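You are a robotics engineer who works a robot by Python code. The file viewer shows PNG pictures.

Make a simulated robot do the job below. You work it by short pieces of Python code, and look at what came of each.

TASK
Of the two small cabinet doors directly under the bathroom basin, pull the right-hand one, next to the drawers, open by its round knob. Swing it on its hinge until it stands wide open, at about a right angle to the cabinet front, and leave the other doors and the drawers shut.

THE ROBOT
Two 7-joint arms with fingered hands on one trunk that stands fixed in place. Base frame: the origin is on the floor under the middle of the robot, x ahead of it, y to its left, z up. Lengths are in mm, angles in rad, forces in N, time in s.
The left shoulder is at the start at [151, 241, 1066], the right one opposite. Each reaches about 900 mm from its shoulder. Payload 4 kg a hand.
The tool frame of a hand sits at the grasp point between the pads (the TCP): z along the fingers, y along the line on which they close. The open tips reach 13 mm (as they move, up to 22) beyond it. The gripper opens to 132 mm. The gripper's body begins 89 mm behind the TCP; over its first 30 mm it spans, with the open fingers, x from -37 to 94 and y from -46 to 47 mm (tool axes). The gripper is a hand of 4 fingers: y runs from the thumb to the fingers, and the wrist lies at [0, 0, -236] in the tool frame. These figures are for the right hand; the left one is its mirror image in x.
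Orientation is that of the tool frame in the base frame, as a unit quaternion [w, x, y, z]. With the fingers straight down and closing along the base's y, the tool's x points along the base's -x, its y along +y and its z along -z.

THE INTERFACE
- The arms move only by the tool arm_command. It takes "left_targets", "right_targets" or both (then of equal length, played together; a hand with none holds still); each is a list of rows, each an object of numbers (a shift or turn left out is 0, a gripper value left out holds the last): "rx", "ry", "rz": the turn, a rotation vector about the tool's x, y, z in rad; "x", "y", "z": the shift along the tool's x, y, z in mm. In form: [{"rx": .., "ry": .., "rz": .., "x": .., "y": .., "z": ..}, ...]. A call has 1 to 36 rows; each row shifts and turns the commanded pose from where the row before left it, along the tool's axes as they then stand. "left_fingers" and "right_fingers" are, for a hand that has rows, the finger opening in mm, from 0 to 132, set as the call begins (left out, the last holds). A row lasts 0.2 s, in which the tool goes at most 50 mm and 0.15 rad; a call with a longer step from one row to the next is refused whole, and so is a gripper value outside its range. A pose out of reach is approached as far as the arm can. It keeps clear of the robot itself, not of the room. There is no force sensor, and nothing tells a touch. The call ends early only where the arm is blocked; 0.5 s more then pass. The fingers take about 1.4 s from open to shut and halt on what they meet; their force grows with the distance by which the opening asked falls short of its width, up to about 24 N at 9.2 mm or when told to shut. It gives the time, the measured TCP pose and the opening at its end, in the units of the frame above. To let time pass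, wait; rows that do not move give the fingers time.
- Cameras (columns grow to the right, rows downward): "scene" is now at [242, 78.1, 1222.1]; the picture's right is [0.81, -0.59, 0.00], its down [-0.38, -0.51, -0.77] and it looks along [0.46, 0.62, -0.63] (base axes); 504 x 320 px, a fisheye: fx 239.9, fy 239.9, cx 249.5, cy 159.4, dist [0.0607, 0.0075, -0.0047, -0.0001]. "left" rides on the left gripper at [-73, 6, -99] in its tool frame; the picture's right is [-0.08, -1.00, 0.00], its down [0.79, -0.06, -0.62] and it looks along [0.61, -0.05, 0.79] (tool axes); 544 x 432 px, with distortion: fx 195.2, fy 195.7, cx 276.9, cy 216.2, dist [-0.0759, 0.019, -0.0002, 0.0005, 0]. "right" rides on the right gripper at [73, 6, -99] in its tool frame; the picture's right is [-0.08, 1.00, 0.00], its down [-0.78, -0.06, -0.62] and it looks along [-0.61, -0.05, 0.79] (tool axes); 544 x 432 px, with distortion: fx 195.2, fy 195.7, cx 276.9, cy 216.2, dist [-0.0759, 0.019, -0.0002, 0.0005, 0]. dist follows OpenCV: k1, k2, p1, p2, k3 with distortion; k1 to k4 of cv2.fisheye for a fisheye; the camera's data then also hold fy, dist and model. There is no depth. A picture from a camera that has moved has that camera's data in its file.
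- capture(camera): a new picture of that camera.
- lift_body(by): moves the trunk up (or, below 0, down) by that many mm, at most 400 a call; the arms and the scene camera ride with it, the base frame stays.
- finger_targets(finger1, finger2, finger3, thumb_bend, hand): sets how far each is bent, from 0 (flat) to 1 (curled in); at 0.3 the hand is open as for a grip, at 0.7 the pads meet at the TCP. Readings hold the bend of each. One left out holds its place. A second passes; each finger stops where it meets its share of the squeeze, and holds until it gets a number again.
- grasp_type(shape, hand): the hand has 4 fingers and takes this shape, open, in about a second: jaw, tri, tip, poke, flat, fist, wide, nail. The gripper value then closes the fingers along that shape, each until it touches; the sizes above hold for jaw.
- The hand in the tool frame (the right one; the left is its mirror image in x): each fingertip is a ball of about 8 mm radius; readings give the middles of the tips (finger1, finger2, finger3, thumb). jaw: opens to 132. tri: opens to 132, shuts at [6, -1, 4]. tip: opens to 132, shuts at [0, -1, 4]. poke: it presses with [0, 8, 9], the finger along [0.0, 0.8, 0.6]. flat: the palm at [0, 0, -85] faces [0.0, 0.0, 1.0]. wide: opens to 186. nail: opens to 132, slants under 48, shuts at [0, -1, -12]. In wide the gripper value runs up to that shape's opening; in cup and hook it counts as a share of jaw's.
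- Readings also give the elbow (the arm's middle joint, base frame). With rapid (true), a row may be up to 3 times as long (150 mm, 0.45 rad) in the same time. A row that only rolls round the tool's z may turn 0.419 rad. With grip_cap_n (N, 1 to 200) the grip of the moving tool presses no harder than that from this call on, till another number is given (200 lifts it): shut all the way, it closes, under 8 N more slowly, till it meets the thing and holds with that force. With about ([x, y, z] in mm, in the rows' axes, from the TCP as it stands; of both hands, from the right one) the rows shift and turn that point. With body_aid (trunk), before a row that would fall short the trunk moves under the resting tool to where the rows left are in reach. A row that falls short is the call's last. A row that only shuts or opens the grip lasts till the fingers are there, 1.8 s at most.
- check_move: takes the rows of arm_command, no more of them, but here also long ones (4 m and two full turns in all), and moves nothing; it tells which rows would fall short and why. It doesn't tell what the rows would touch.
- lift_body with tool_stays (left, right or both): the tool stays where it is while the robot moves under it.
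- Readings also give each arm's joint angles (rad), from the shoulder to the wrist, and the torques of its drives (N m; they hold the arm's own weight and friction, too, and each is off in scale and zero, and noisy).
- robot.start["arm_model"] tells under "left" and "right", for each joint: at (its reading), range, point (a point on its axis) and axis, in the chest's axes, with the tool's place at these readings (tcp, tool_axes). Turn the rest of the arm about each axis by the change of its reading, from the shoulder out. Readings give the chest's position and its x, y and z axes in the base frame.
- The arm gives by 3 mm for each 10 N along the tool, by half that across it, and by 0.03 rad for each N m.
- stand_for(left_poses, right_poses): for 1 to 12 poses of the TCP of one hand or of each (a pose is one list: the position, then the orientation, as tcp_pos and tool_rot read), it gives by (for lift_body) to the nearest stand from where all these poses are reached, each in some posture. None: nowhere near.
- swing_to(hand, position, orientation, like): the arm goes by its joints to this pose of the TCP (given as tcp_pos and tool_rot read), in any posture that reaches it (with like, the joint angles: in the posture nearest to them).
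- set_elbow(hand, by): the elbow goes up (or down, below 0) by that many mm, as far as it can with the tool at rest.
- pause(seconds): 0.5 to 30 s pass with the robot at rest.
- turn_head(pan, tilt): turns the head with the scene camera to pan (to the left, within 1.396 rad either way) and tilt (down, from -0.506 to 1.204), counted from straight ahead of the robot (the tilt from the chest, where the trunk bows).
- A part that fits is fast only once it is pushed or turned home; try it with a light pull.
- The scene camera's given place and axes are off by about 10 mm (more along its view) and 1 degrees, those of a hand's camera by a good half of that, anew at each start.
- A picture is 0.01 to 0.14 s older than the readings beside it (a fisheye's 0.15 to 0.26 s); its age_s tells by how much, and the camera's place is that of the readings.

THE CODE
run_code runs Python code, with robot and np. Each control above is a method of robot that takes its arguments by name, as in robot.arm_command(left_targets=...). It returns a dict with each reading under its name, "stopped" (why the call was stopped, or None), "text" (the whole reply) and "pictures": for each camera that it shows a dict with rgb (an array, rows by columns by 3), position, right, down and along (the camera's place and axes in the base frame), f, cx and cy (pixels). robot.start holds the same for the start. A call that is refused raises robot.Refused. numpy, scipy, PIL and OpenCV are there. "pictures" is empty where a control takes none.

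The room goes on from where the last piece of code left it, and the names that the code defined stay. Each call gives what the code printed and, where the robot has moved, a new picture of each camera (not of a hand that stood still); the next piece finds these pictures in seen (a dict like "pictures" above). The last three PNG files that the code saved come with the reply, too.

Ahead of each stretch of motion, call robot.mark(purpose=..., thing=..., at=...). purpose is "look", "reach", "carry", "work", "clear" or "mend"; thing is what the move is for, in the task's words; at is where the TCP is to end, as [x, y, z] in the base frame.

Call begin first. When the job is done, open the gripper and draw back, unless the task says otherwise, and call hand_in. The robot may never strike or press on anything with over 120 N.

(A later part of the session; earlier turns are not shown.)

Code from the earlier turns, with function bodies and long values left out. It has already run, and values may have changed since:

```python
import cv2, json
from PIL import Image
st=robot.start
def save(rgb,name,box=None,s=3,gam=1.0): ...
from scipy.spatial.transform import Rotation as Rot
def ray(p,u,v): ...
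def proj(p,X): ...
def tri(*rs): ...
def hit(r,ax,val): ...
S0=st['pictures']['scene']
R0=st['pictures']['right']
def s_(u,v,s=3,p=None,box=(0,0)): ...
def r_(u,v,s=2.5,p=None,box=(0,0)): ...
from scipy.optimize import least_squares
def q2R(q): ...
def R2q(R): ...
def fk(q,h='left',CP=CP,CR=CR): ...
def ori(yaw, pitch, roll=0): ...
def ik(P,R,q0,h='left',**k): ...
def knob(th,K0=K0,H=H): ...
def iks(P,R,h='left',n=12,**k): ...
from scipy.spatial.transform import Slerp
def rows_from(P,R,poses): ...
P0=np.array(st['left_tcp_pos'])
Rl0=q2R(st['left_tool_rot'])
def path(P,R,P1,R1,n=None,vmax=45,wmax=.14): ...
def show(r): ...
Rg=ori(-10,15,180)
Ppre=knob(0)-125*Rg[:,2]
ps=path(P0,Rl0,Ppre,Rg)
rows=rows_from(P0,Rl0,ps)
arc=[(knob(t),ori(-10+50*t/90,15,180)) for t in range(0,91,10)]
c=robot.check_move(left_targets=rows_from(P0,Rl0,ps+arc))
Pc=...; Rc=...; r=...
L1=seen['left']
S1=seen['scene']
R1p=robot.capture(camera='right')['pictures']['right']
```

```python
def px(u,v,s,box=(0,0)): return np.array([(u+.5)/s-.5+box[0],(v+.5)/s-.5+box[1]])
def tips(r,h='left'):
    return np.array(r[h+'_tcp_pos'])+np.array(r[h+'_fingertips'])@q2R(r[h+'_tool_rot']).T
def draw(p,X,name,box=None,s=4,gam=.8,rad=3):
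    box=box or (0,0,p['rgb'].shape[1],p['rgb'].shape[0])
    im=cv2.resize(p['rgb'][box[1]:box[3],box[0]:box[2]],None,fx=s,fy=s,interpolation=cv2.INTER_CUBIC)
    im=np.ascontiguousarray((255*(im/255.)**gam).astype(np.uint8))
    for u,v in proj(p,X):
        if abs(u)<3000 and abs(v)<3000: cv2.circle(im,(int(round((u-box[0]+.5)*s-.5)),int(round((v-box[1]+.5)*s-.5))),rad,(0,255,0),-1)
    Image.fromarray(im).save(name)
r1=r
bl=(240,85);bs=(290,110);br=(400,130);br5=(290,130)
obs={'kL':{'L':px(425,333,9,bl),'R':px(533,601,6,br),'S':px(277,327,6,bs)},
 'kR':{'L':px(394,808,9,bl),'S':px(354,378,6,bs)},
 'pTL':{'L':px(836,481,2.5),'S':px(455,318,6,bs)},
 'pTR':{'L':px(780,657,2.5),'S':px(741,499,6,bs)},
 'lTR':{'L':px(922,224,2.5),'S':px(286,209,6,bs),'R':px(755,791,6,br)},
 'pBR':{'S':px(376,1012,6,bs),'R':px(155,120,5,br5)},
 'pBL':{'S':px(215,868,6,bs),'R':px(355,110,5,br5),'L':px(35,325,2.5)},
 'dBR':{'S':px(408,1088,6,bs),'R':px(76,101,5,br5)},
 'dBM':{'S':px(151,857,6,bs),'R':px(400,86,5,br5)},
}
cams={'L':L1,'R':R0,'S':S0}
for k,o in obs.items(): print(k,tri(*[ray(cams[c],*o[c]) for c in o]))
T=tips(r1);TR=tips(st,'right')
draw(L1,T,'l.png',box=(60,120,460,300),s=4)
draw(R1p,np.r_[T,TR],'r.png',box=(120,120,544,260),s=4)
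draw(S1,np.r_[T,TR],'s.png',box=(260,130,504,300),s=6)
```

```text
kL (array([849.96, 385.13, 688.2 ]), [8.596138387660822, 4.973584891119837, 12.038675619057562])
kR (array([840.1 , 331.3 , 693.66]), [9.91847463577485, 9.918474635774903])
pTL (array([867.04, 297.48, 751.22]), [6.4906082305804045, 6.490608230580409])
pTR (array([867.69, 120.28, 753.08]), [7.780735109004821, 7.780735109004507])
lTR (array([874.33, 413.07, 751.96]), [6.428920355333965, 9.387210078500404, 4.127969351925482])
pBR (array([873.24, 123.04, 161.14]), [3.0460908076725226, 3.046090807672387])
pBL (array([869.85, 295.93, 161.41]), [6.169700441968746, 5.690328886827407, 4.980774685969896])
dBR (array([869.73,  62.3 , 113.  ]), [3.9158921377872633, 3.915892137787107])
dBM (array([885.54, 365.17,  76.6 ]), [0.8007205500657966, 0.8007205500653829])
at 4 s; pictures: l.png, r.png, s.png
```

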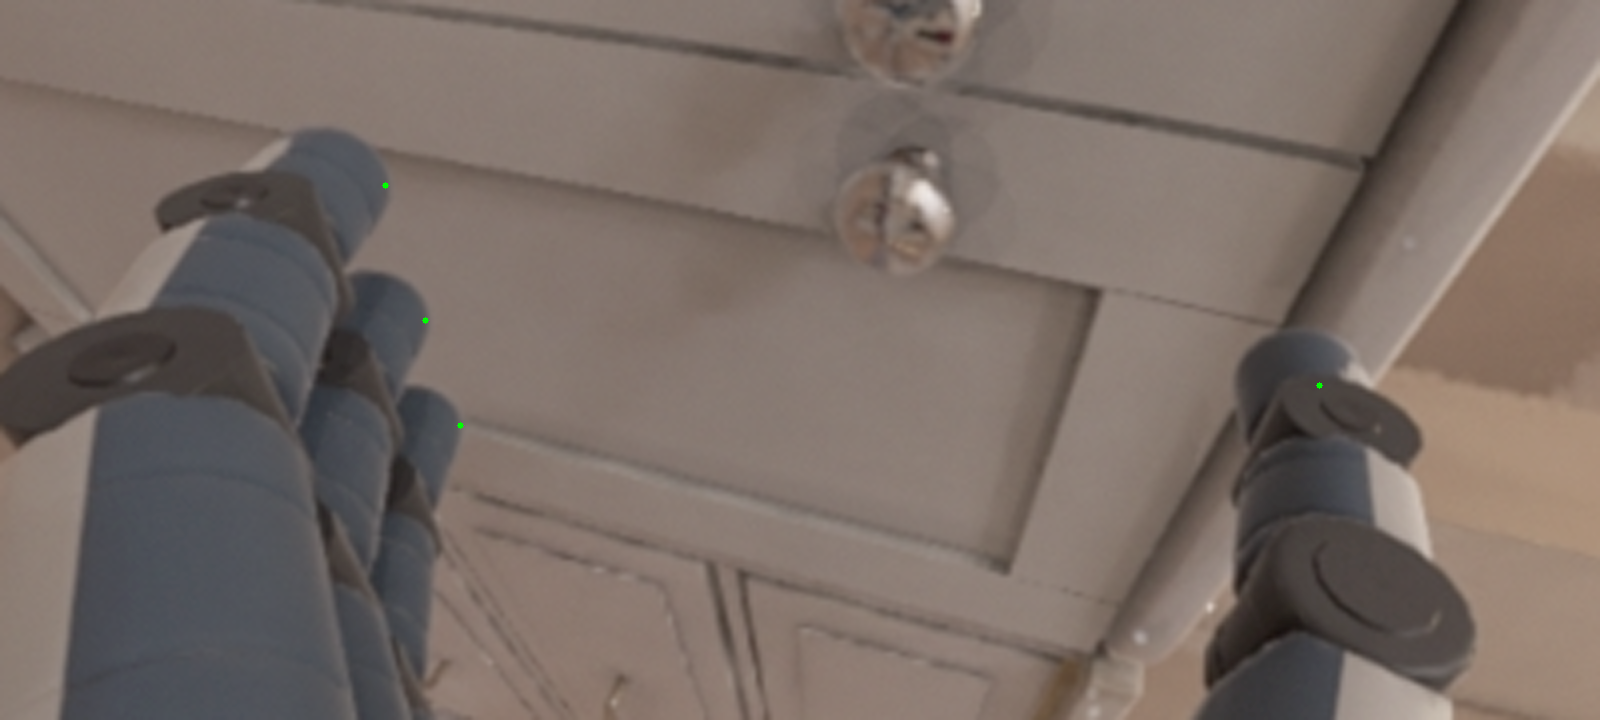

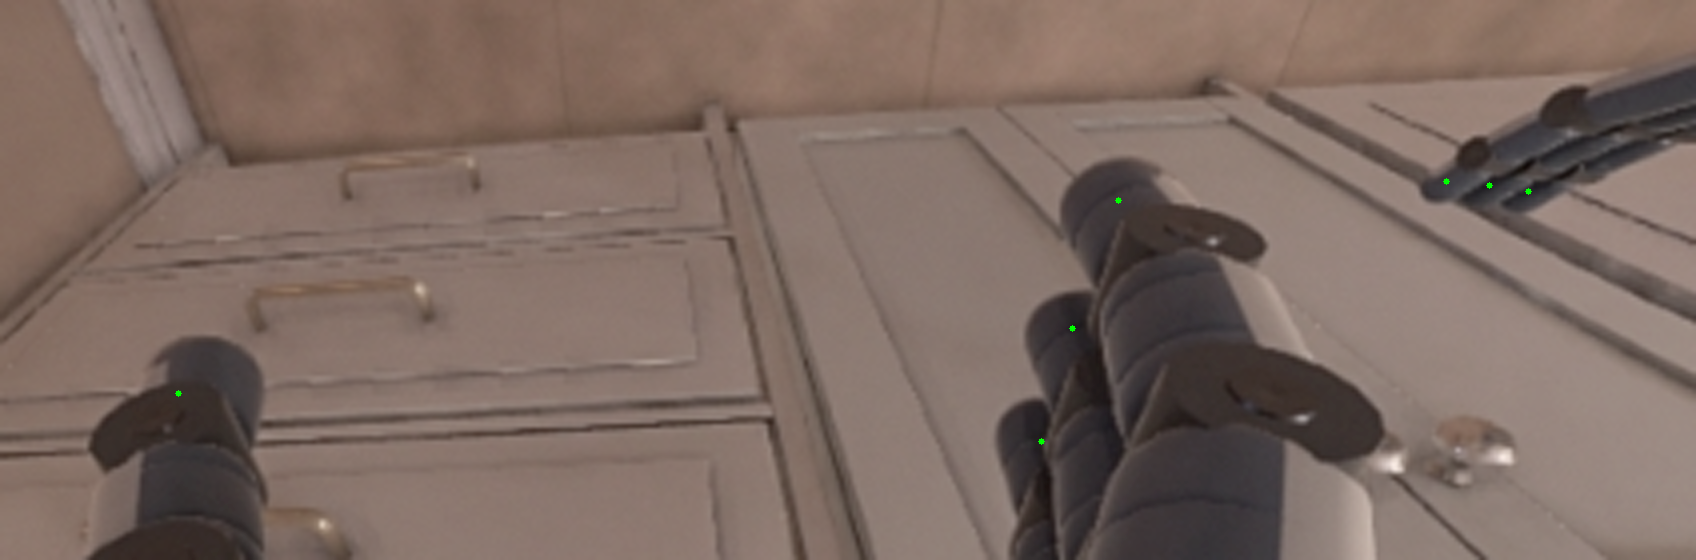

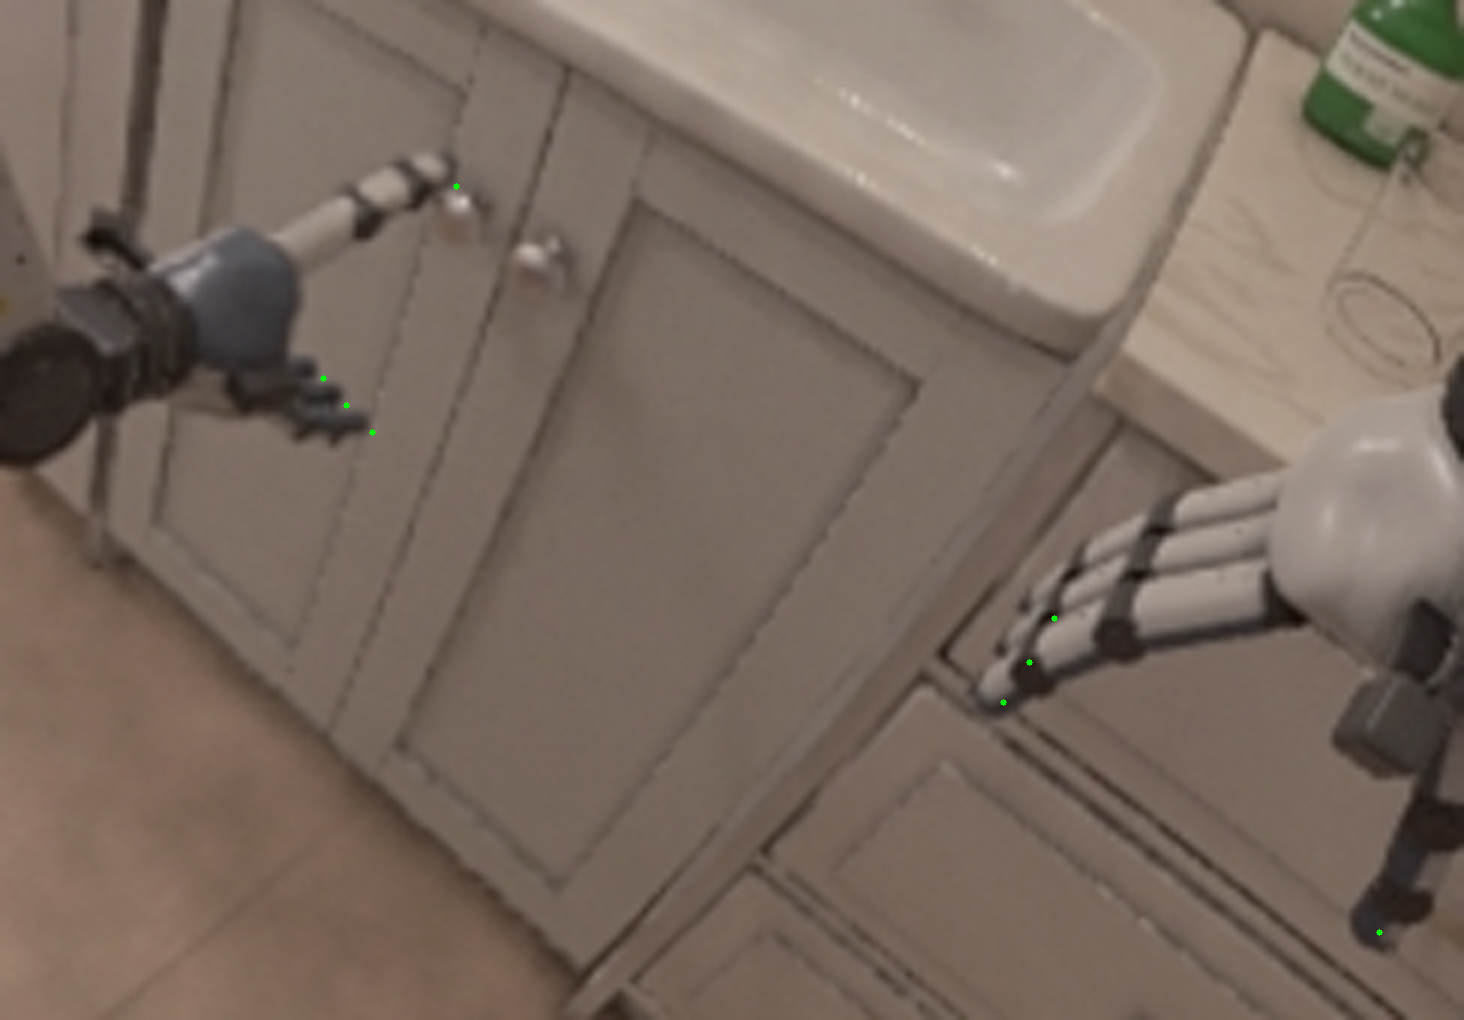

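```python
def corr(p,d):
    # d: shift (camera axes, mm) and turn (camera axes, rad)
    M=np.stack([p['right'],p['down'],p['along']],1);u,_,vt=np.linalg.svd(M);M=u@vt
    M2=M@Rot.from_rotvec(d[3:]).as_matrix()
    q=dict(p);q['position']=p['position']+M@d[:3];q['right'],q['down'],q['along']=M2.T;return q
pics={'L':(L1,'l'),'R':(R0,'r'),'S':(S0,'s'),'S1':(S1,'s'),'R1':(R1p,'r'),'L0':(st['pictures']['left'],'l')}
bl4=(60,120);br4=(120,120);bs6=(260,130)
known=[('L',T[0],px(333,183,4,bl4),1.5),('L',T[1],px(378,318,4,bl4),1.5),('L',T[2],px(419,427,4,bl4),1.5),('L',T[3],px(1297,380,4,bl4),1.5),
('R1',TR[0],px(1118,208,4,br4),1.5),('R1',TR[1],px(1074,338,4,br4),1.5),('R1',TR[2],px(1039,438,4,br4),1.5),('R1',TR[3],px(205,388,4,br4),1.5),
('R1',T[2],px(1438,189,4,br4),1.2),
('S1',T[2],px(355,425,6,bs6),1.5),('S1',T[3],px(441,168,6,bs6),1),('S1',TR[0],px(990,703,6,bs6),1.2),('S1',TR[3],px(1372,927,6,bs6),1.5)]
obs.pop('dBR');obs.pop('dBM')
obs['t1']={'S':px(640,744,3),'R':px(1212,90,2.5),'L0':np.array([190,89.])}
obs['t2']={'S':px(792,932,3),'R':px(915,113,2.5),'L0':np.array([292,97.])}
obs['ft']={'S':px(1066,900,3),'R':px(745,367,2.5)}
def BA(obs,known,pics,verbose=True):
    names=list(obs)
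    X0=[tri(*[ray(pics[c][0],*obs[k][c]) for c in obs[k]])[0] for k in names]
    x0=np.r_[np.zeros(18),np.ravel(X0),875,0]
    def f(x,rep=False):
        D={'l':x[:6],'r':x[6:12],'s':x[12:18]};X=dict(zip(names,x[18:-2].reshape(-1,3)))
        C={c:corr(p,D[m]) for c,(p,m) in pics.items()};res=[]
        for m,sp,sa in (('l',4,.007),('r',4,.007),('s',7,.012)): res+=list(D[m][:3]/sp)+list(D[m][3:]/sa)
        for k in names:
            for c,uv in obs[k].items():
                e=proj(C[c],X[k])[0]-uv;res+=list(e/.8)
                if rep: print(k,c,e,end='; ')
        for c,P,uv,s in known:
            e=proj(C[c],P)[0]-uv;res+=list(e/s)
            if rep: print('tip',c,e,end='; ')
        for k in ('t1','t2','ft'): res.append(X[k][2]/2)
        for k in ('pTL','pTR','lTR','pBR','pBL'): res.append((X[k][0]-x[-2]-x[-1]*(X[k][1]-340))/2)
        for a,b,i in (('kL','kR',2),('kL','kR',0),('pTL','pTR',2),('pTL','lTR',2),('pBL','pBR',2),('pBL','pTL',1),('pBR','pTR',1)): res.append((X[a][i]-X[b][i])/1.5)
        if rep: return D,X,C
        return np.array(res)
    s=least_squares(f,x0,x_scale='jac',loss='soft_l1')
    D,X,C=f(s.x,True);cov=np.linalg.inv(s.jac.T@s.jac);sd=np.sqrt(np.diag(cov))
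    print('\ncost',s.cost,'plane',s.x[-2],np.degrees(s.x[-1]))
    for m in D: print(m,D[m][:3],np.degrees(D[m][3:]))
    for i,k in enumerate(names): print(k,X[k],sd[18+3*i:21+3*i])
    return D,X,C
D,X,C=BA(obs,known,pics)
```

```text
kL L [0.06 0.03]; kL R [0.24 0.32]; kL S [-0.18  1.67]; kR L [ 0.11 -0.23]; kR S [0.21 2.16]; pTL L [0.39 0.2 ]; pTL S [ 0.   -0.45]; pTR L [ 0.08 -0.22]; pTR S [-0.51  0.35]; lTR L [-0.16 -0.08]; lTR S [-0.04 -0.14]; lTR R [-0.12 -0.09]; pBR S [-0.27  0.27]; pBR R [-0.64  0.59]; pBL S [-0.01 -0.08]; pBL R [0.23 0.63]; pBL L [-0.18  0.34]; t1 S [ 0.65 -0.9 ]; t1 R [-0.08 -0.36]; t1 L0 [0.07 0.05]; t2 S [-0.26 -0.22]; t2 R [-0.19 -0.37]; t2 L0 [ 0.15 -0.52]; ft S [ 0.09 -0.19]; ft R [-0.06 -0.18]; tip L [ 0.38 -0.86]; tip L [0.2  0.23]; tip L [-0.12 -0.13]; tip L [-0.97  1.76]; tip R1 [-0.25  0.26]; tip R1 [-0.49 -1.56]; tip R1 [0.6  0.57]; tip R1 [0.04 0.05]; tip R1 [0.44 0.07]; tip S1 [ 0.39 -0.65]; tip S1 [-0.33  0.62]; tip S1 [ 0.65 -1.73]; tip S1 [ 1.15 -0.33]; 
cost 14.886962497911192 plane 870.664744362469 0.00685416115978311
l [5.42 1.02 2.83] [ 0.55  0.24 -0.12]
r [-2.91  0.42 -4.4 ] [ 0.05  0.15 -0.41]
s [9.45 0.52 7.25] [-0.37  0.17  0.54]
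kL [846.18 379.37 689.77] [1.84 1.04 0.99]
kR [845.92 321.71 690.1 ] [2.12 1.73 1.14]
pTL [870.83 291.69 752.57] [2.2  1.56 1.23]
pTR [870.69 115.96 753.03] [2.64 2.53 1.49]
lTR [870.29 408.09 753.84] [2.07 1.07 0.96]
pBR [870.34 116.4  160.58] [3.34 2.62 5.2 ]
pBL [871.13 291.73 160.51] [2.42 1.64 5.06]
t1 [496.75 753.29  -0.21] [3.55 4.   1.99]
t2 [497.65 302.57   0.05] [3.57 3.06 1.97]
ft [884.58  34.29  -0.03] [4.73 3.63 2.  ]
at 4 s; pictures: none, as the robot has not moved
```

```python
K0=np.array([846,321.6,690.]);H=np.array([876,58.])
def kn(t): return knob(t,K0,H)
off=np.array([-8,0,0.])   # knob centre in the tool frame
for y0,y1,p in ((-20,45,12),(-20,50,12),(-20,45,15),(-15,40,12)):
    Rg=ori(y0,p,180)
    arc=[]
    for t in range(0,96,5):
        R=ori(y0+(y1-y0)*t/90,p,180);arc.append((kn(t)-R@off,R))
    c=robot.check_move(left_targets=rows_from(Pc,Rc,arc));print(y0,y1,p,c['text'][:230])
```

```text
-20 45 12 left hand would fall short: row 20 (row 20: the arm would meet the robot's body; short by 11.0 mm and 0.035 rad; no clear posture reaches the last pose from here; it does with the tool turned by [0.105, -0.157, -0.175] rad about t
-20 50 12 left hand would fall short: row 20 (row 20: the arm would meet the robot's body; short by 25.0 mm and 0.07 rad; no clear posture reaches the last pose from here; it does with the tool turned by [-0.035, -0.052, -0.262] rad about t
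-20 45 15 left hand would fall short: row 20 (row 20: the arm would meet the robot's body; short by 11.0 mm and 0.035 rad; no clear posture reaches the last pose from here; it does with the tool turned by [0.105, -0.157, -0.175] rad about t
-15 40 12 every row is in reach
left fingertips at the last pose, as now bent (base frame): [[598.0, 7.0, 617.0], [613.0, -10.0, 617.0], [629.0, -26.0, 617.0], [635.0, 12.0, 764.0]]
at 4 s; pictures: scene
```

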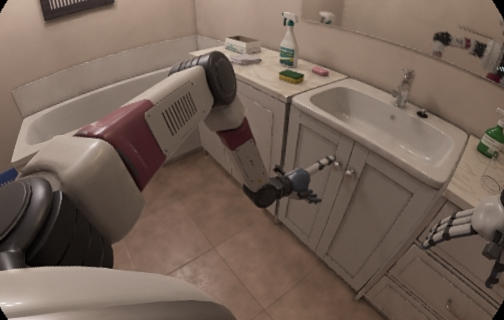

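```python
Rg=ori(-18,12,180)
Pg=K0-Rg@off
P2=Pg-38*Rg[:,2]
robot.mark(purpose='reach',thing='round knob of the right-hand door under the basin',at=[float(a) for a in P2])
r=robot.grasp_type(shape='tri',hand='left');print(r['left_fingertips'],r['left_bend'])
ps=path(Pc,Rc,P2,Rg,n=6)
r=robot.arm_command(left_targets=rows_from(Pc,Rc,ps),left_fingers=58);show(r)
Pc,Rc=P2.copy(),Rg.copy();r2=r;print(Pc)
```

```text
[[-23.1, 74.1, 5.7], [0.0, 73.8, 4.7], [22.7, 101.8, -10.6], [0.4, -75.9, 3.1]] [0.3, 0.3, 0.02, 0.29]
{'stopped': None, 'time': 6.4, 'left_tcp_pos': [808.5, 324.7, 697.1], 'left_tool_rot': [0.369, -0.458, 0.628, -0.51], 'left_grip_width': 59.4, 'left_shape': 'tri', 'left_bend': [0.54, 0.54, 0.01, 0.51], 'left_fingertips': [[-22.9, 34.6, 4.9], [0.4, 35.6, 4.4], [23.2, 101.7, -12.0], [-0.3, -43.1, 4.8]], 'left_joint angles': [1.946, 0.56, 0.328, 1.29, 2.215, -0.955, 0.012], 'left_joint torques': [19.58, 0.12, 3.19, -3.69, -0.16, -1.02, -0.08], 'left_elbow': [444.6, 414.5, 1029.6], 'right_tcp_pos': [635.1, -49.3, 872.7], "left joints allow a turn about the tool's z of": [3.491, -3.316], 'chest position': [131.6, 0.1, 1075.5]}
[808.18 325.48 697.9 ]
at 6 s; pictures: scene, left
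```

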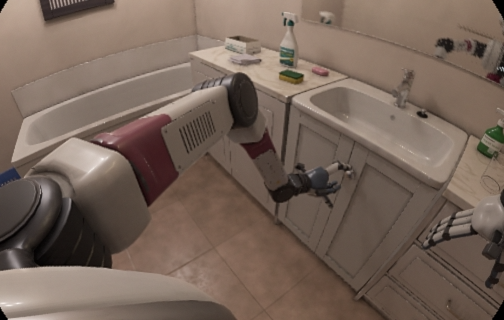

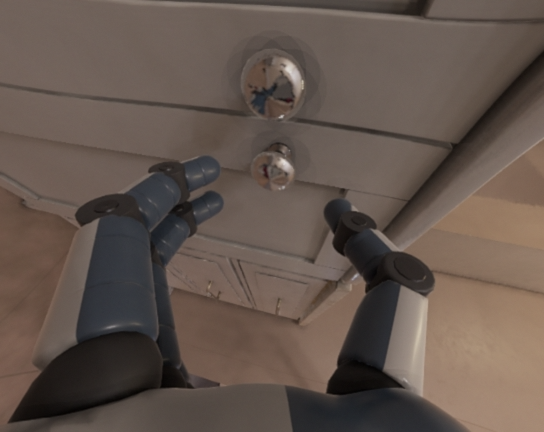

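```python
L2=seen['left'];S2=seen['scene'];R2p=robot.capture(camera='right')['pictures']['right']
T2=tips(r2)
draw(corr(L2,D['l']),np.r_[T2,[X['kL'],X['kR'],X['pTL'],X['lTR'],X['pTR']]],'l.png',box=(140,0,460,290),s=4)
save(L2['rgb'],'l2.png',box=(230,35,320,205),s=7,gam=.8)
draw(corr(R2p,D['r']),np.r_[T2,[X['kL'],X['kR']]],'r.png',box=(400,130,544,300),s=6)
```

```text
at 6 s; pictures: l.png, l2.png, r.png
```

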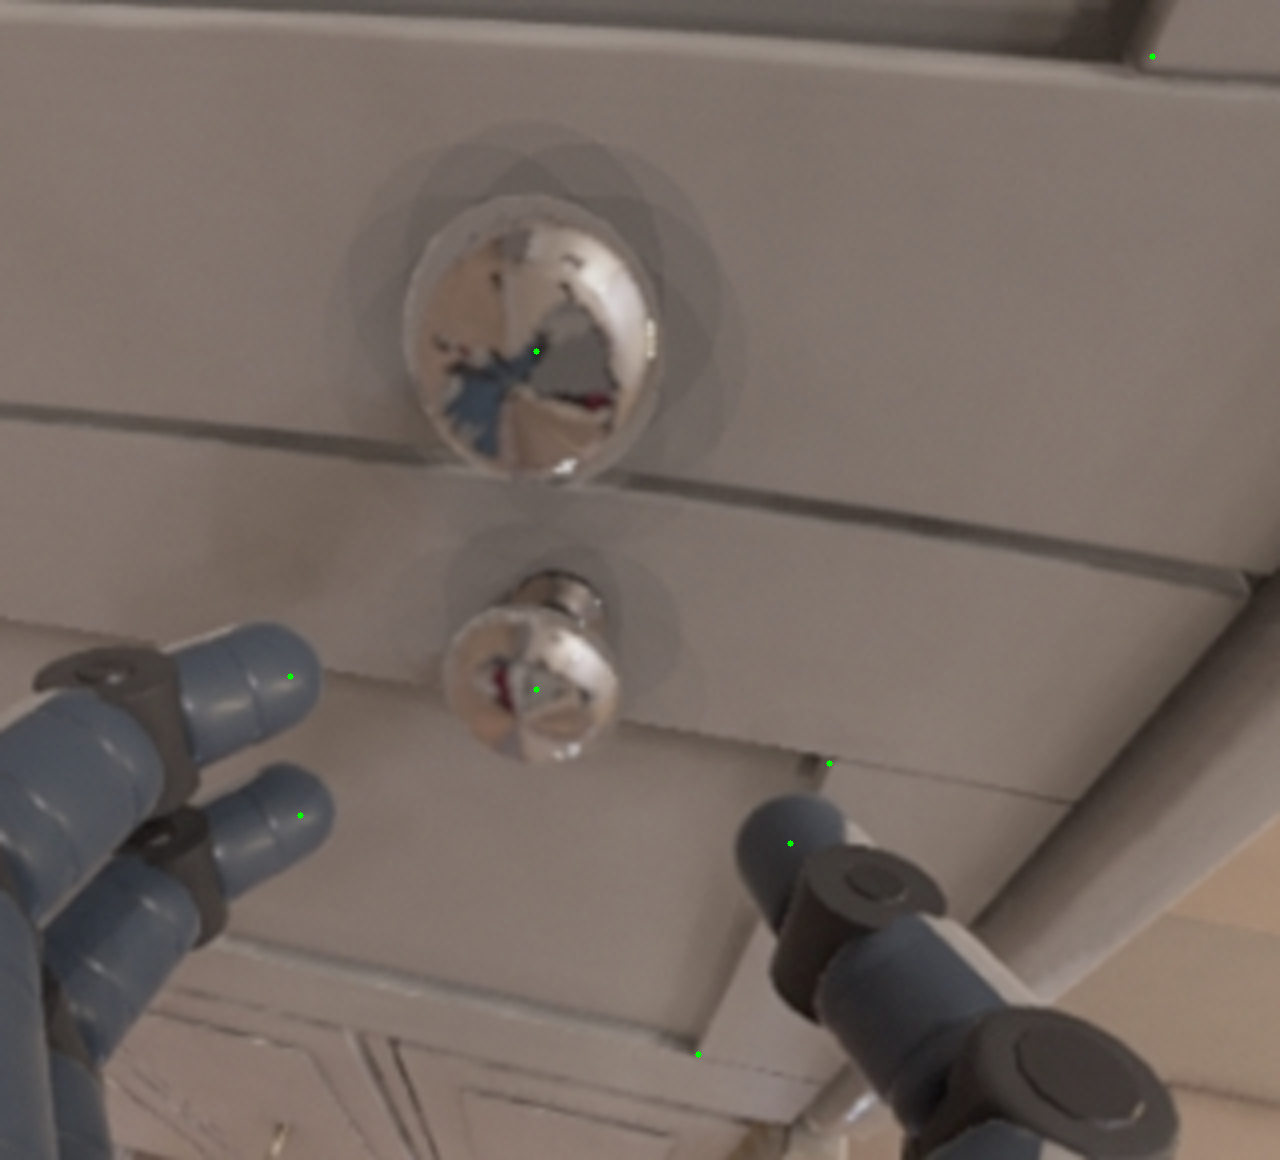

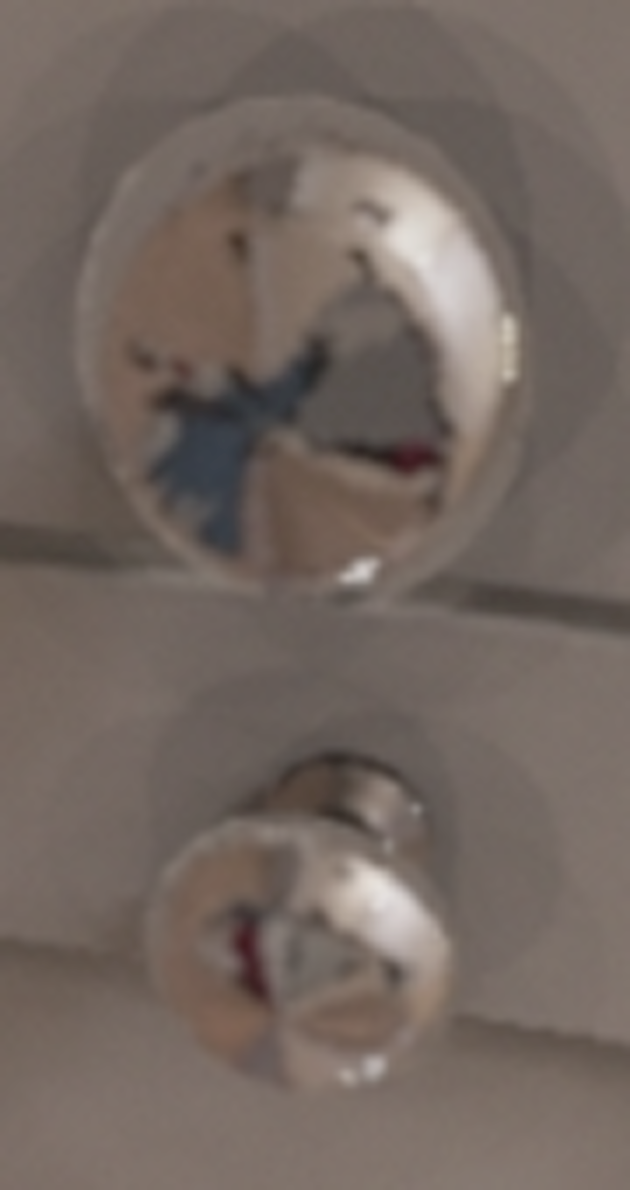

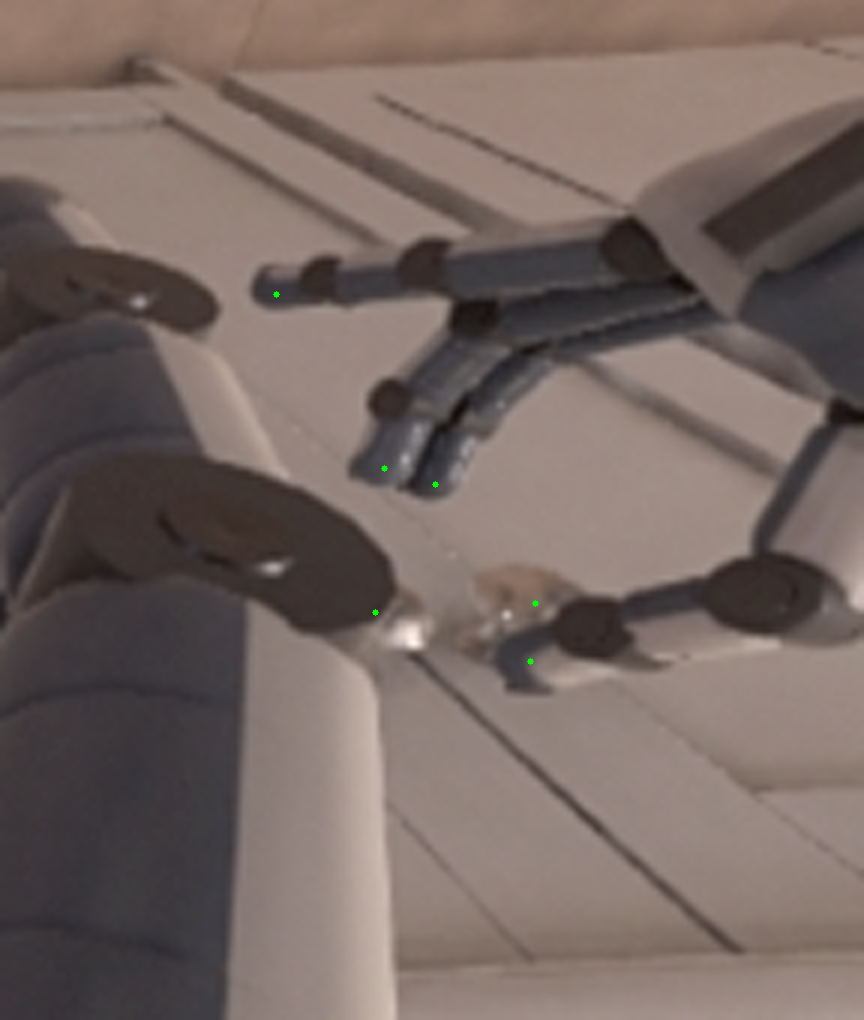

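```python
pics['L2']=(L2,'l');b4=(140,0);b7=(230,35)
obs['kL']['L2']=px(303,358,7,b7);obs['kR']['L2']=px(301,953,7,b7)
obs['pTL']['L2']=px(829,757,4,b4);obs['pTR']['L2']=px(698,1056,4,b4);obs['lTR']['L2']=px(1148,70,4,b4)
known+= [('L2',T2[0],px(265,680,4,b4),2.5),('L2',T2[1],px(288,810,4,b4),2.5),('L2',T2[3],px(790,848,4,b4),2.)]
D,X,C=BA(obs,known,pics)
xd=np.mean([X[k][0] for k in('pTL','pTR','lTR')])
for nm,uv in (('stem base',px(555,612,4,b4)),('gap',px(900,522,4,b4)),('gap top',px(1245,585,4,b4)),('hinge edge',px(790,1128,4,b4))): print(nm,hit(ray(C['L2'],*uv),0,xd))
for nm,uv in (('hinge edge bottom',px(76,101,5,br5)),('hinge edge top',px(300,858,5,br5)),('gap',px(400,86,5,br5)),('gap',px(1163,790,5,br5))): print(nm,hit(ray(C['R'],*uv),0,xd))
```

```text
kL L [-0.17 -0.68]; kL R [0.21 0.36]; kL S [-0.21  1.61]; kL L2 [0.1 0.3]; kR L [-0.31 -0.72]; kR S [0.24 2.19]; kR L2 [0.36 0.21]; pTL L [ 0.52 -0.34]; pTL S [-0.03 -0.64]; pTL L2 [-0.04  0.53]; pTR L [0.15 0.05]; pTR S [-0.58  0.32]; pTR L2 [-0.07 -0.29]; lTR L [-0.17  1.24]; lTR S [ 0.14 -0.12]; lTR R [-0.16  0.03]; lTR L2 [-0.06 -0.38]; pBR S [-0.29  0.33]; pBR R [-0.68  0.54]; pBL S [-0.09 -0.01]; pBL R [0.23 0.51]; pBL L [-0.11  0.26]; t1 S [ 0.68 -0.94]; t1 R [-0.07 -0.33]; t1 L0 [0.08 0.09]; t2 S [-0.22 -0.27]; t2 R [-0.18 -0.32]; t2 L0 [ 0.15 -0.39]; ft S [ 0.12 -0.19]; ft R [-0.05 -0.19]; tip L [-0.02 -0.74]; tip L [-0.17  0.31]; tip L [-0.45 -0.06]; tip L [-1.36  1.9 ]; tip R1 [-0.29  0.15]; tip R1 [-0.48 -1.66]; tip R1 [0.66 0.49]; tip R1 [0.09 0.24]; tip R1 [ 0.51 -0.17]; tip S1 [ 0.32 -0.56]; tip S1 [-0.44  0.7 ]; tip S1 [ 0.65 -1.66]; tip S1 [ 1.19 -0.35]; tip L2 [ 5.69 -0.77]; tip L2 [2.44 1.44]; tip L2 [-0.53 -1.02]; 
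cost 20.05060466302601 plane 871.1352295749575 0.1006648804244548
l [5.9  1.07 2.83] [ 0.6   0.16 -0.13]
r [-2.86  0.42 -4.41] [ 0.06  0.12 -0.33]
s [9.52 0.06 7.43] [-0.36  0.19  0.61]
kL [847.2  379.77 689.52] [1.54 0.88 0.81]
kR [846.96 321.76 689.54] [1.8 1.7 0.9]
pTL [871.83 292.09 752.7 ] [1.84 1.5  0.96]
pTR [870.55 115.98 753.19] [2.01 2.54 1.24]
lTR [870.62 407.17 754.39] [1.74 0.86 0.84]
pBR [870.54 116.46 159.48] [2.97 2.64 4.76]
pBL [871.32 292.14 159.38] [2.19 1.59 4.6 ]
t1 [497.64 754.27  -0.22] [3.18 3.78 2.  ]
t2 [498.   303.29   0.02] [3.2  2.93 1.97]
ft [884.37  34.41  -0.04] [4.45 3.59 2.  ]
stem base [871.   320.4  688.28]
gap [871.   350.39 747.46]
gap top [871.   349.72 805.08]
hinge edge [871.    52.93 808.57]
hinge edge bottom [871.    59.23  93.9 ]
hinge edge top [871.    54.17 811.05]
gap [871.   352.37 100.82]
gap [871.   350.46 805.55]
at 6 s; pictures: none, as the robot has not moved
```

```python
K0=np.array([847,321.5,689.5]);H=np.array([876,58.])
off=np.array([-7,-2,-5.])
Pg=K0-Rg@off
robot.mark(purpose='reach',thing='round knob of the right-hand door under the basin',at=[float(a) for a in Pg])
r=robot.arm_command(left_targets=rows_from(Pc,Rc,path(Pc,Rc,Pg,Rg,n=4)));Pc=Pg.copy();print(Pg,r['left_tcp_pos'],r['stopped'])
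La=r['pictures']['left']
if r['stopped'] is None and np.linalg.norm(np.array(r['left_tcp_pos'])-Pg)<3:
    r=robot.arm_command(left_targets=[dict(x=0,y=0,z=0)],left_fingers=0);show(r);r3=r
    save(La['rgb'],'la.png',box=(160,90,420,330),s=4,gam=.8)
    save(r['pictures']['left']['rgb'],'lb.png',box=(160,90,420,330),s=4,gam=.8)
```

```text
[849.09 313.46 686.5 ] [846.7, 312.5, 685.8] None
Traceback (most recent call last):
  File "code14", line 7, in <module>
    La=r['pictures']['left']
       ~~~~~~~~~~~~~^^^^^^^^
KeyError: 'left'
at 8 s; pictures: scene, left
```

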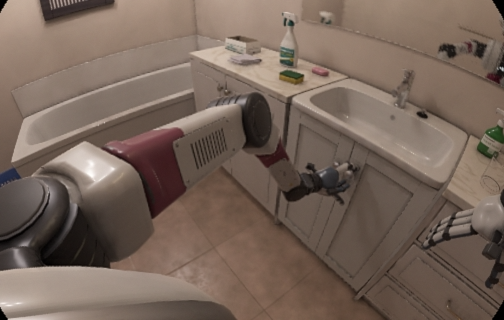

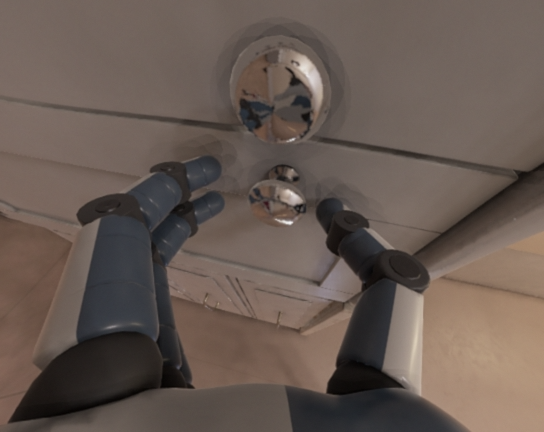

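```python
show(r);L3=seen['left'];r3=r
Rm=q2R(r['left_tool_rot']);Pm=np.array(r['left_tcp_pos'])
print('knob in tool',Rm.T@(K0-Pm),'turn err',np.degrees(Rot.from_matrix(Rg.T@Rm).as_rotvec()))
print(tips(r))
draw(corr(L3,D['l']),np.r_[tips(r),[X['kL'],X['kR']]],'l.png',box=(140,20,420,290),s=4)
```

```text
{'stopped': None, 'time': 7.8, 'left_tcp_pos': [846.7, 312.5, 685.8], 'left_tool_rot': [0.369, -0.458, 0.628, -0.51], 'left_grip_width': 57.7, 'left_shape': 'tri', 'left_bend': [0.53, 0.53, 0.08, 0.52], 'left_fingertips': [[-22.5, 36.5, 5.6], [-0.1, 35.9, 5.3], [22.8, 95.1, -5.5], [0.5, -39.0, 3.1]], 'left_joint angles': [1.85, 0.471, 0.374, 1.068, 2.204, -0.876, 0.112], 'left_joint torques': [20.45, -0.53, 3.83, -4.92, -0.11, -0.85, -0.07], 'left_elbow': [455.3, 386.5, 1003.1], 'right_tcp_pos': [634.8, -49.3, 872.7], "left joints allow a turn about the tool's z of": [3.665, -3.142], 'chest position': [131.3, 0.1, 1075.5]}
knob in tool [-8.64 -3.13 -3.21] turn err [ 0.01  0.01 -0.21]
[[851.59 334.42 648.85]
 [844.52 313.17 649.58]
 [815.65 298.24 594.  ]
 [857.18 308.72 723.31]]
at 8 s; pictures: l.png
```

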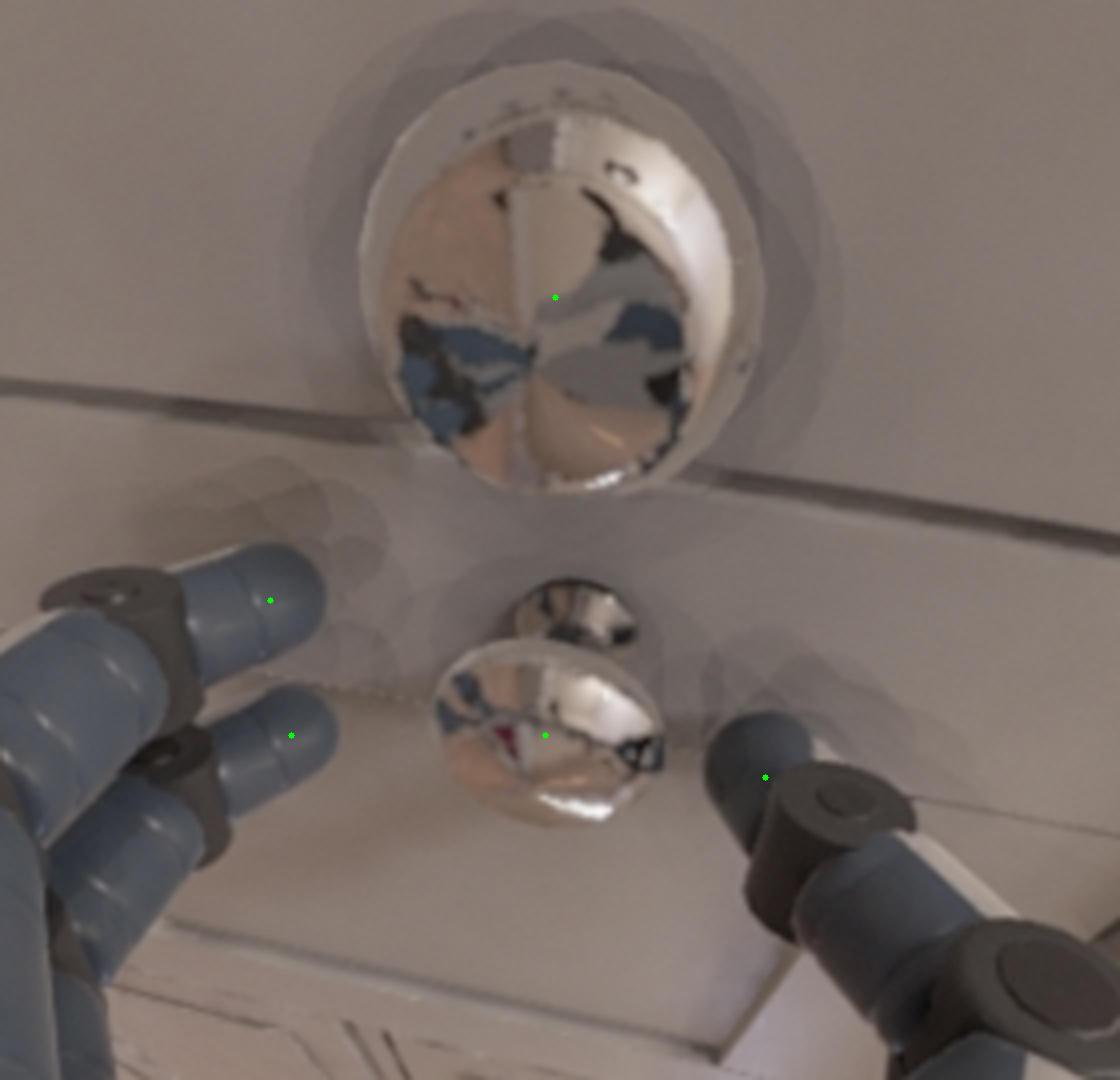

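```python
Pn=Pc+Rg@np.array([-1.5,-0.5,3.0])
robot.mark(purpose='reach',thing='round knob of the right-hand door under the basin',at=[float(a) for a in Pn])
r=robot.arm_command(left_targets=rows_from(Pc,Rc,[(Pn,Rg)]*4),left_fingers=0);show(r);Pc=Pn.copy();r4=r
Rm=q2R(r['left_tool_rot']);Pm=np.array(r['left_tcp_pos'])
print('knob in tool',Rm.T@(K0-Pm));print(tips(r))
L4=robot.capture(camera='left')['pictures']['left']
draw(corr(L4,D['l']),np.r_[tips(r),[X['kL'],X['kR']]],'l.png',box=(140,20,420,290),s=4)
```

```text
{'stopped': None, 'time': 9.1, 'left_tcp_pos': [849.5, 313.2, 685.6], 'left_tool_rot': [0.371, -0.455, 0.627, -0.512], 'left_grip_width': 28.3, 'left_shape': 'tri', 'left_bend': [0.64, 0.64, 0.03, 0.58], 'left_fingertips': [[-22.9, 17.4, 6.1], [0.4, 18.7, 5.9], [22.6, 99.7, -10.6], [-0.3, -29.0, 3.6]], 'left_joint angles': [1.843, 0.469, 0.375, 1.051, 2.199, -0.874, 0.12], 'left_joint torques': [20.7, -0.34, 3.09, -6.29, 0.22, -0.48, 0.08], 'left_elbow': [455.2, 388.0, 997.3], 'right_tcp_pos': [636.2, -48.3, 872.1], "left joints allow a turn about the tool's z of": [3.665, -2.967], 'chest position': [131.4, -0.7, 1076.4]}
knob in tool [-7.11 -2.83 -5.64]
[[858.98 334.18 667.31]
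 [851.3  312.18 666.1 ]
 [813.6  301.09 590.06]
 [858.48 310.6  713.29]]
at 9 s; pictures: scene, left, l.png
```

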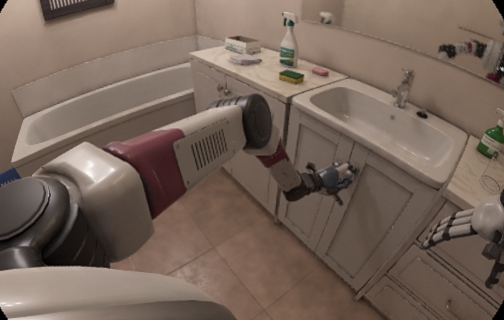

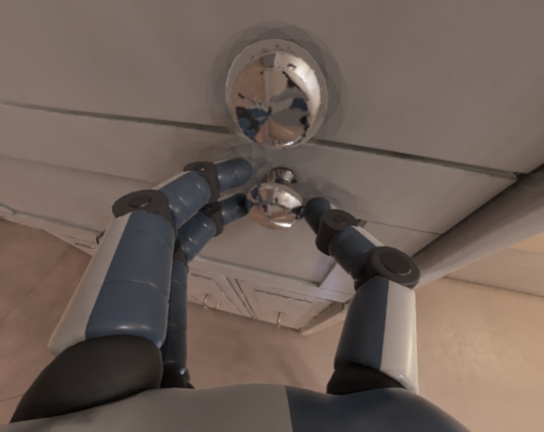

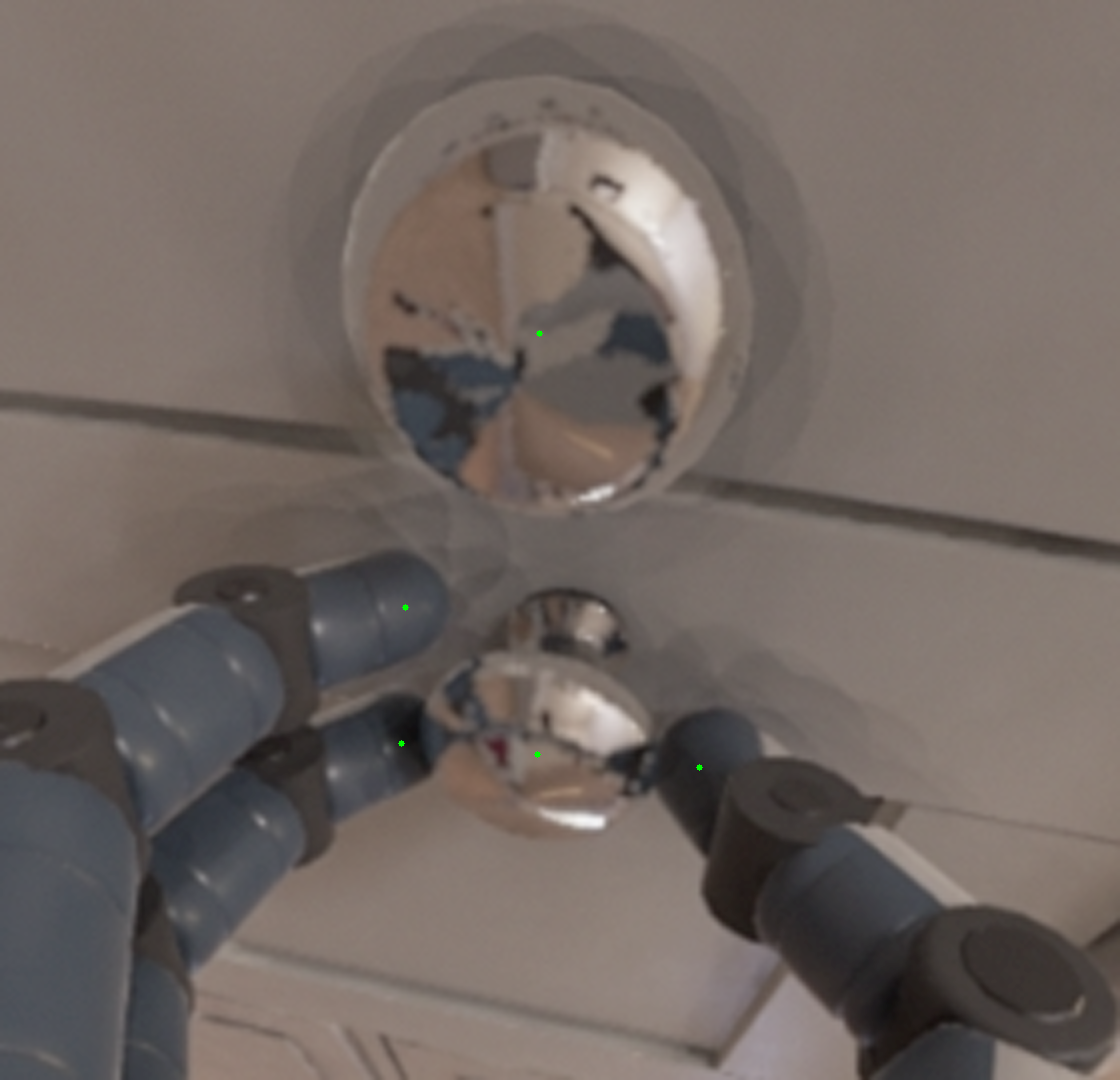

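```python
off=Rg.T@(K0-Pc);print(off)
def arcpose(t,H=None):
    R=ori(-18+59*t/90,12,180);return (knob(t,K0,globals()['H'] if H is None else H)-R@off,R)
ts=[0.8,2.5,5,8.5,12.5,16.5,20,23,25]
ps=[arcpose(t) for t in ts]
robot.mark(purpose='work',thing='right-hand cabinet door under the basin, by its round knob',at=[float(a) for a in ps[-1][0]])
r=robot.arm_command(left_targets=rows_from(Pc,Rc,ps));show(r);Pc,Rc=ps[-1];r5=r
def rep(r):
    Rm=q2R(r['left_tool_rot']);Pm=np.array(r['left_tcp_pos'])
    print('cmd',Pc,'err',Pm-Pc,'turn err',np.degrees(Rot.from_matrix(Rc.T@Rm).as_rotvec()));return Pm,Rm
Pm,Rm=rep(r)
L5=robot.capture(camera='left')['pictures']['left']
def door(P,t,H=None): return knob(t,np.array(P,float),globals()['H'] if H is None else H)
DP=[K0,X['pTL'],X['pTR'],X['pBL'],X['pBR'],[871,349.5,805],[871,349.5,690],[871,321,689.5]]
draw(corr(L5,D['l']),np.r_[tips(r),[door(P,25) for P in DP]],'l.png',box=(100,60,544,340),s=3)
```

```text
[-5.5 -1.5 -8. ]
{'stopped': None, 'time': 11.4, 'left_tcp_pos': [743.9, 278.3, 685.6], 'left_tool_rot': [0.438, -0.548, 0.554, -0.448], 'left_grip_width': 21.5, 'left_shape': 'tri', 'left_bend': [0.71, 0.66, 0.25, 0.61], 'left_fingertips': [[-22.9, 8.1, 3.8], [-0.1, 15.0, 4.8], [21.9, 79.1, 3.3], [-0.2, -24.5, 3.2]], 'left_joint angles': [1.939, 0.522, 0.447, 1.658, 2.733, -1.264, -0.445], 'left_joint torques': [18.17, -4.13, 4.99, -0.5, -1.85, -0.15, -0.39], 'left_elbow': [453.9, 400.3, 1024.2], 'right_tcp_pos': [636.6, -48.0, 871.9], "left joints allow a turn about the tool's z of": [2.793, -4.712], 'chest position': [132.7, -0.2, 1072.9]}
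cmd [745.71 278.85 686.37] err [-1.81 -0.55 -0.77] turn err [-0.4  -0.64 -0.47]
at 11 s; pictures: scene, left, l.png
```

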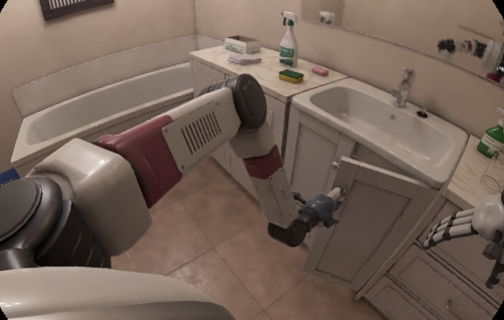

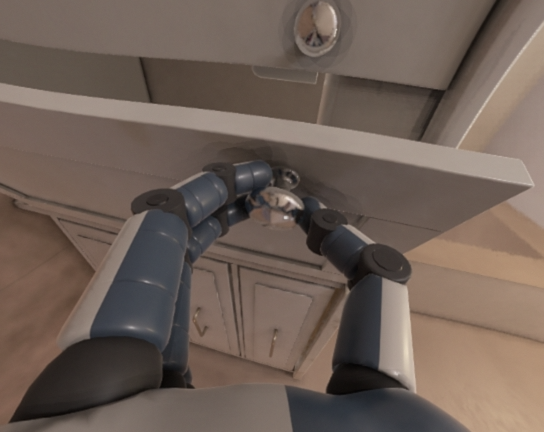

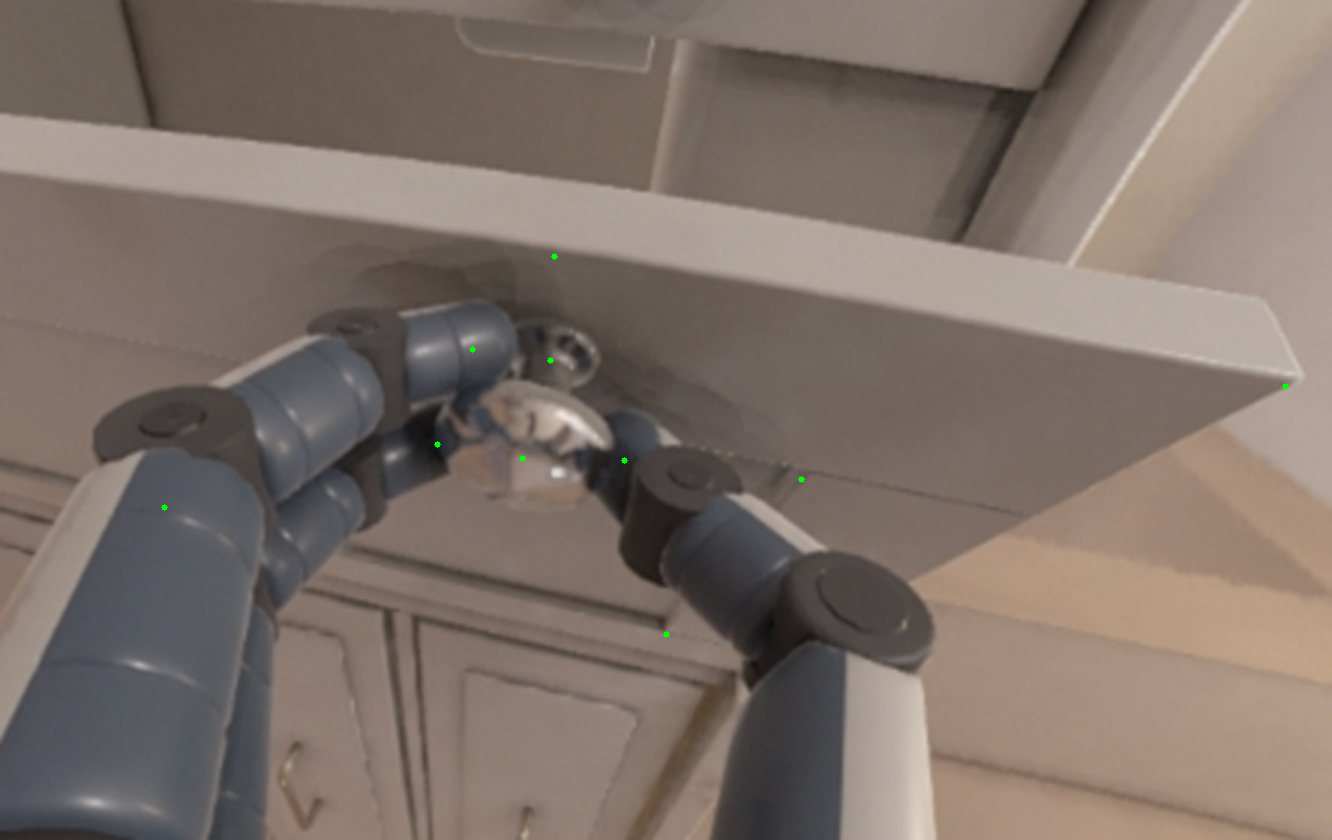

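```python
R5=robot.capture(camera='right')['pictures']['right'];S5=robot.capture(camera='scene')['pictures']['scene']
DP=[K0,X['pTL'],X['pTR'],X['pBL'],X['pBR'],[871,349.5,806],[871,349.5,100],[871,56,806],[871,56,100]]
draw(corr(R5,D['r']),[door(P,25) for P in DP],'r.png',box=(280,90,544,340),s=5)
draw(corr(S5,D['s']),[door(P,25) for P in DP],'s.png',box=(280,130,460,310),s=6)
```

```text
at 11 s; pictures: r.png, s.png
```

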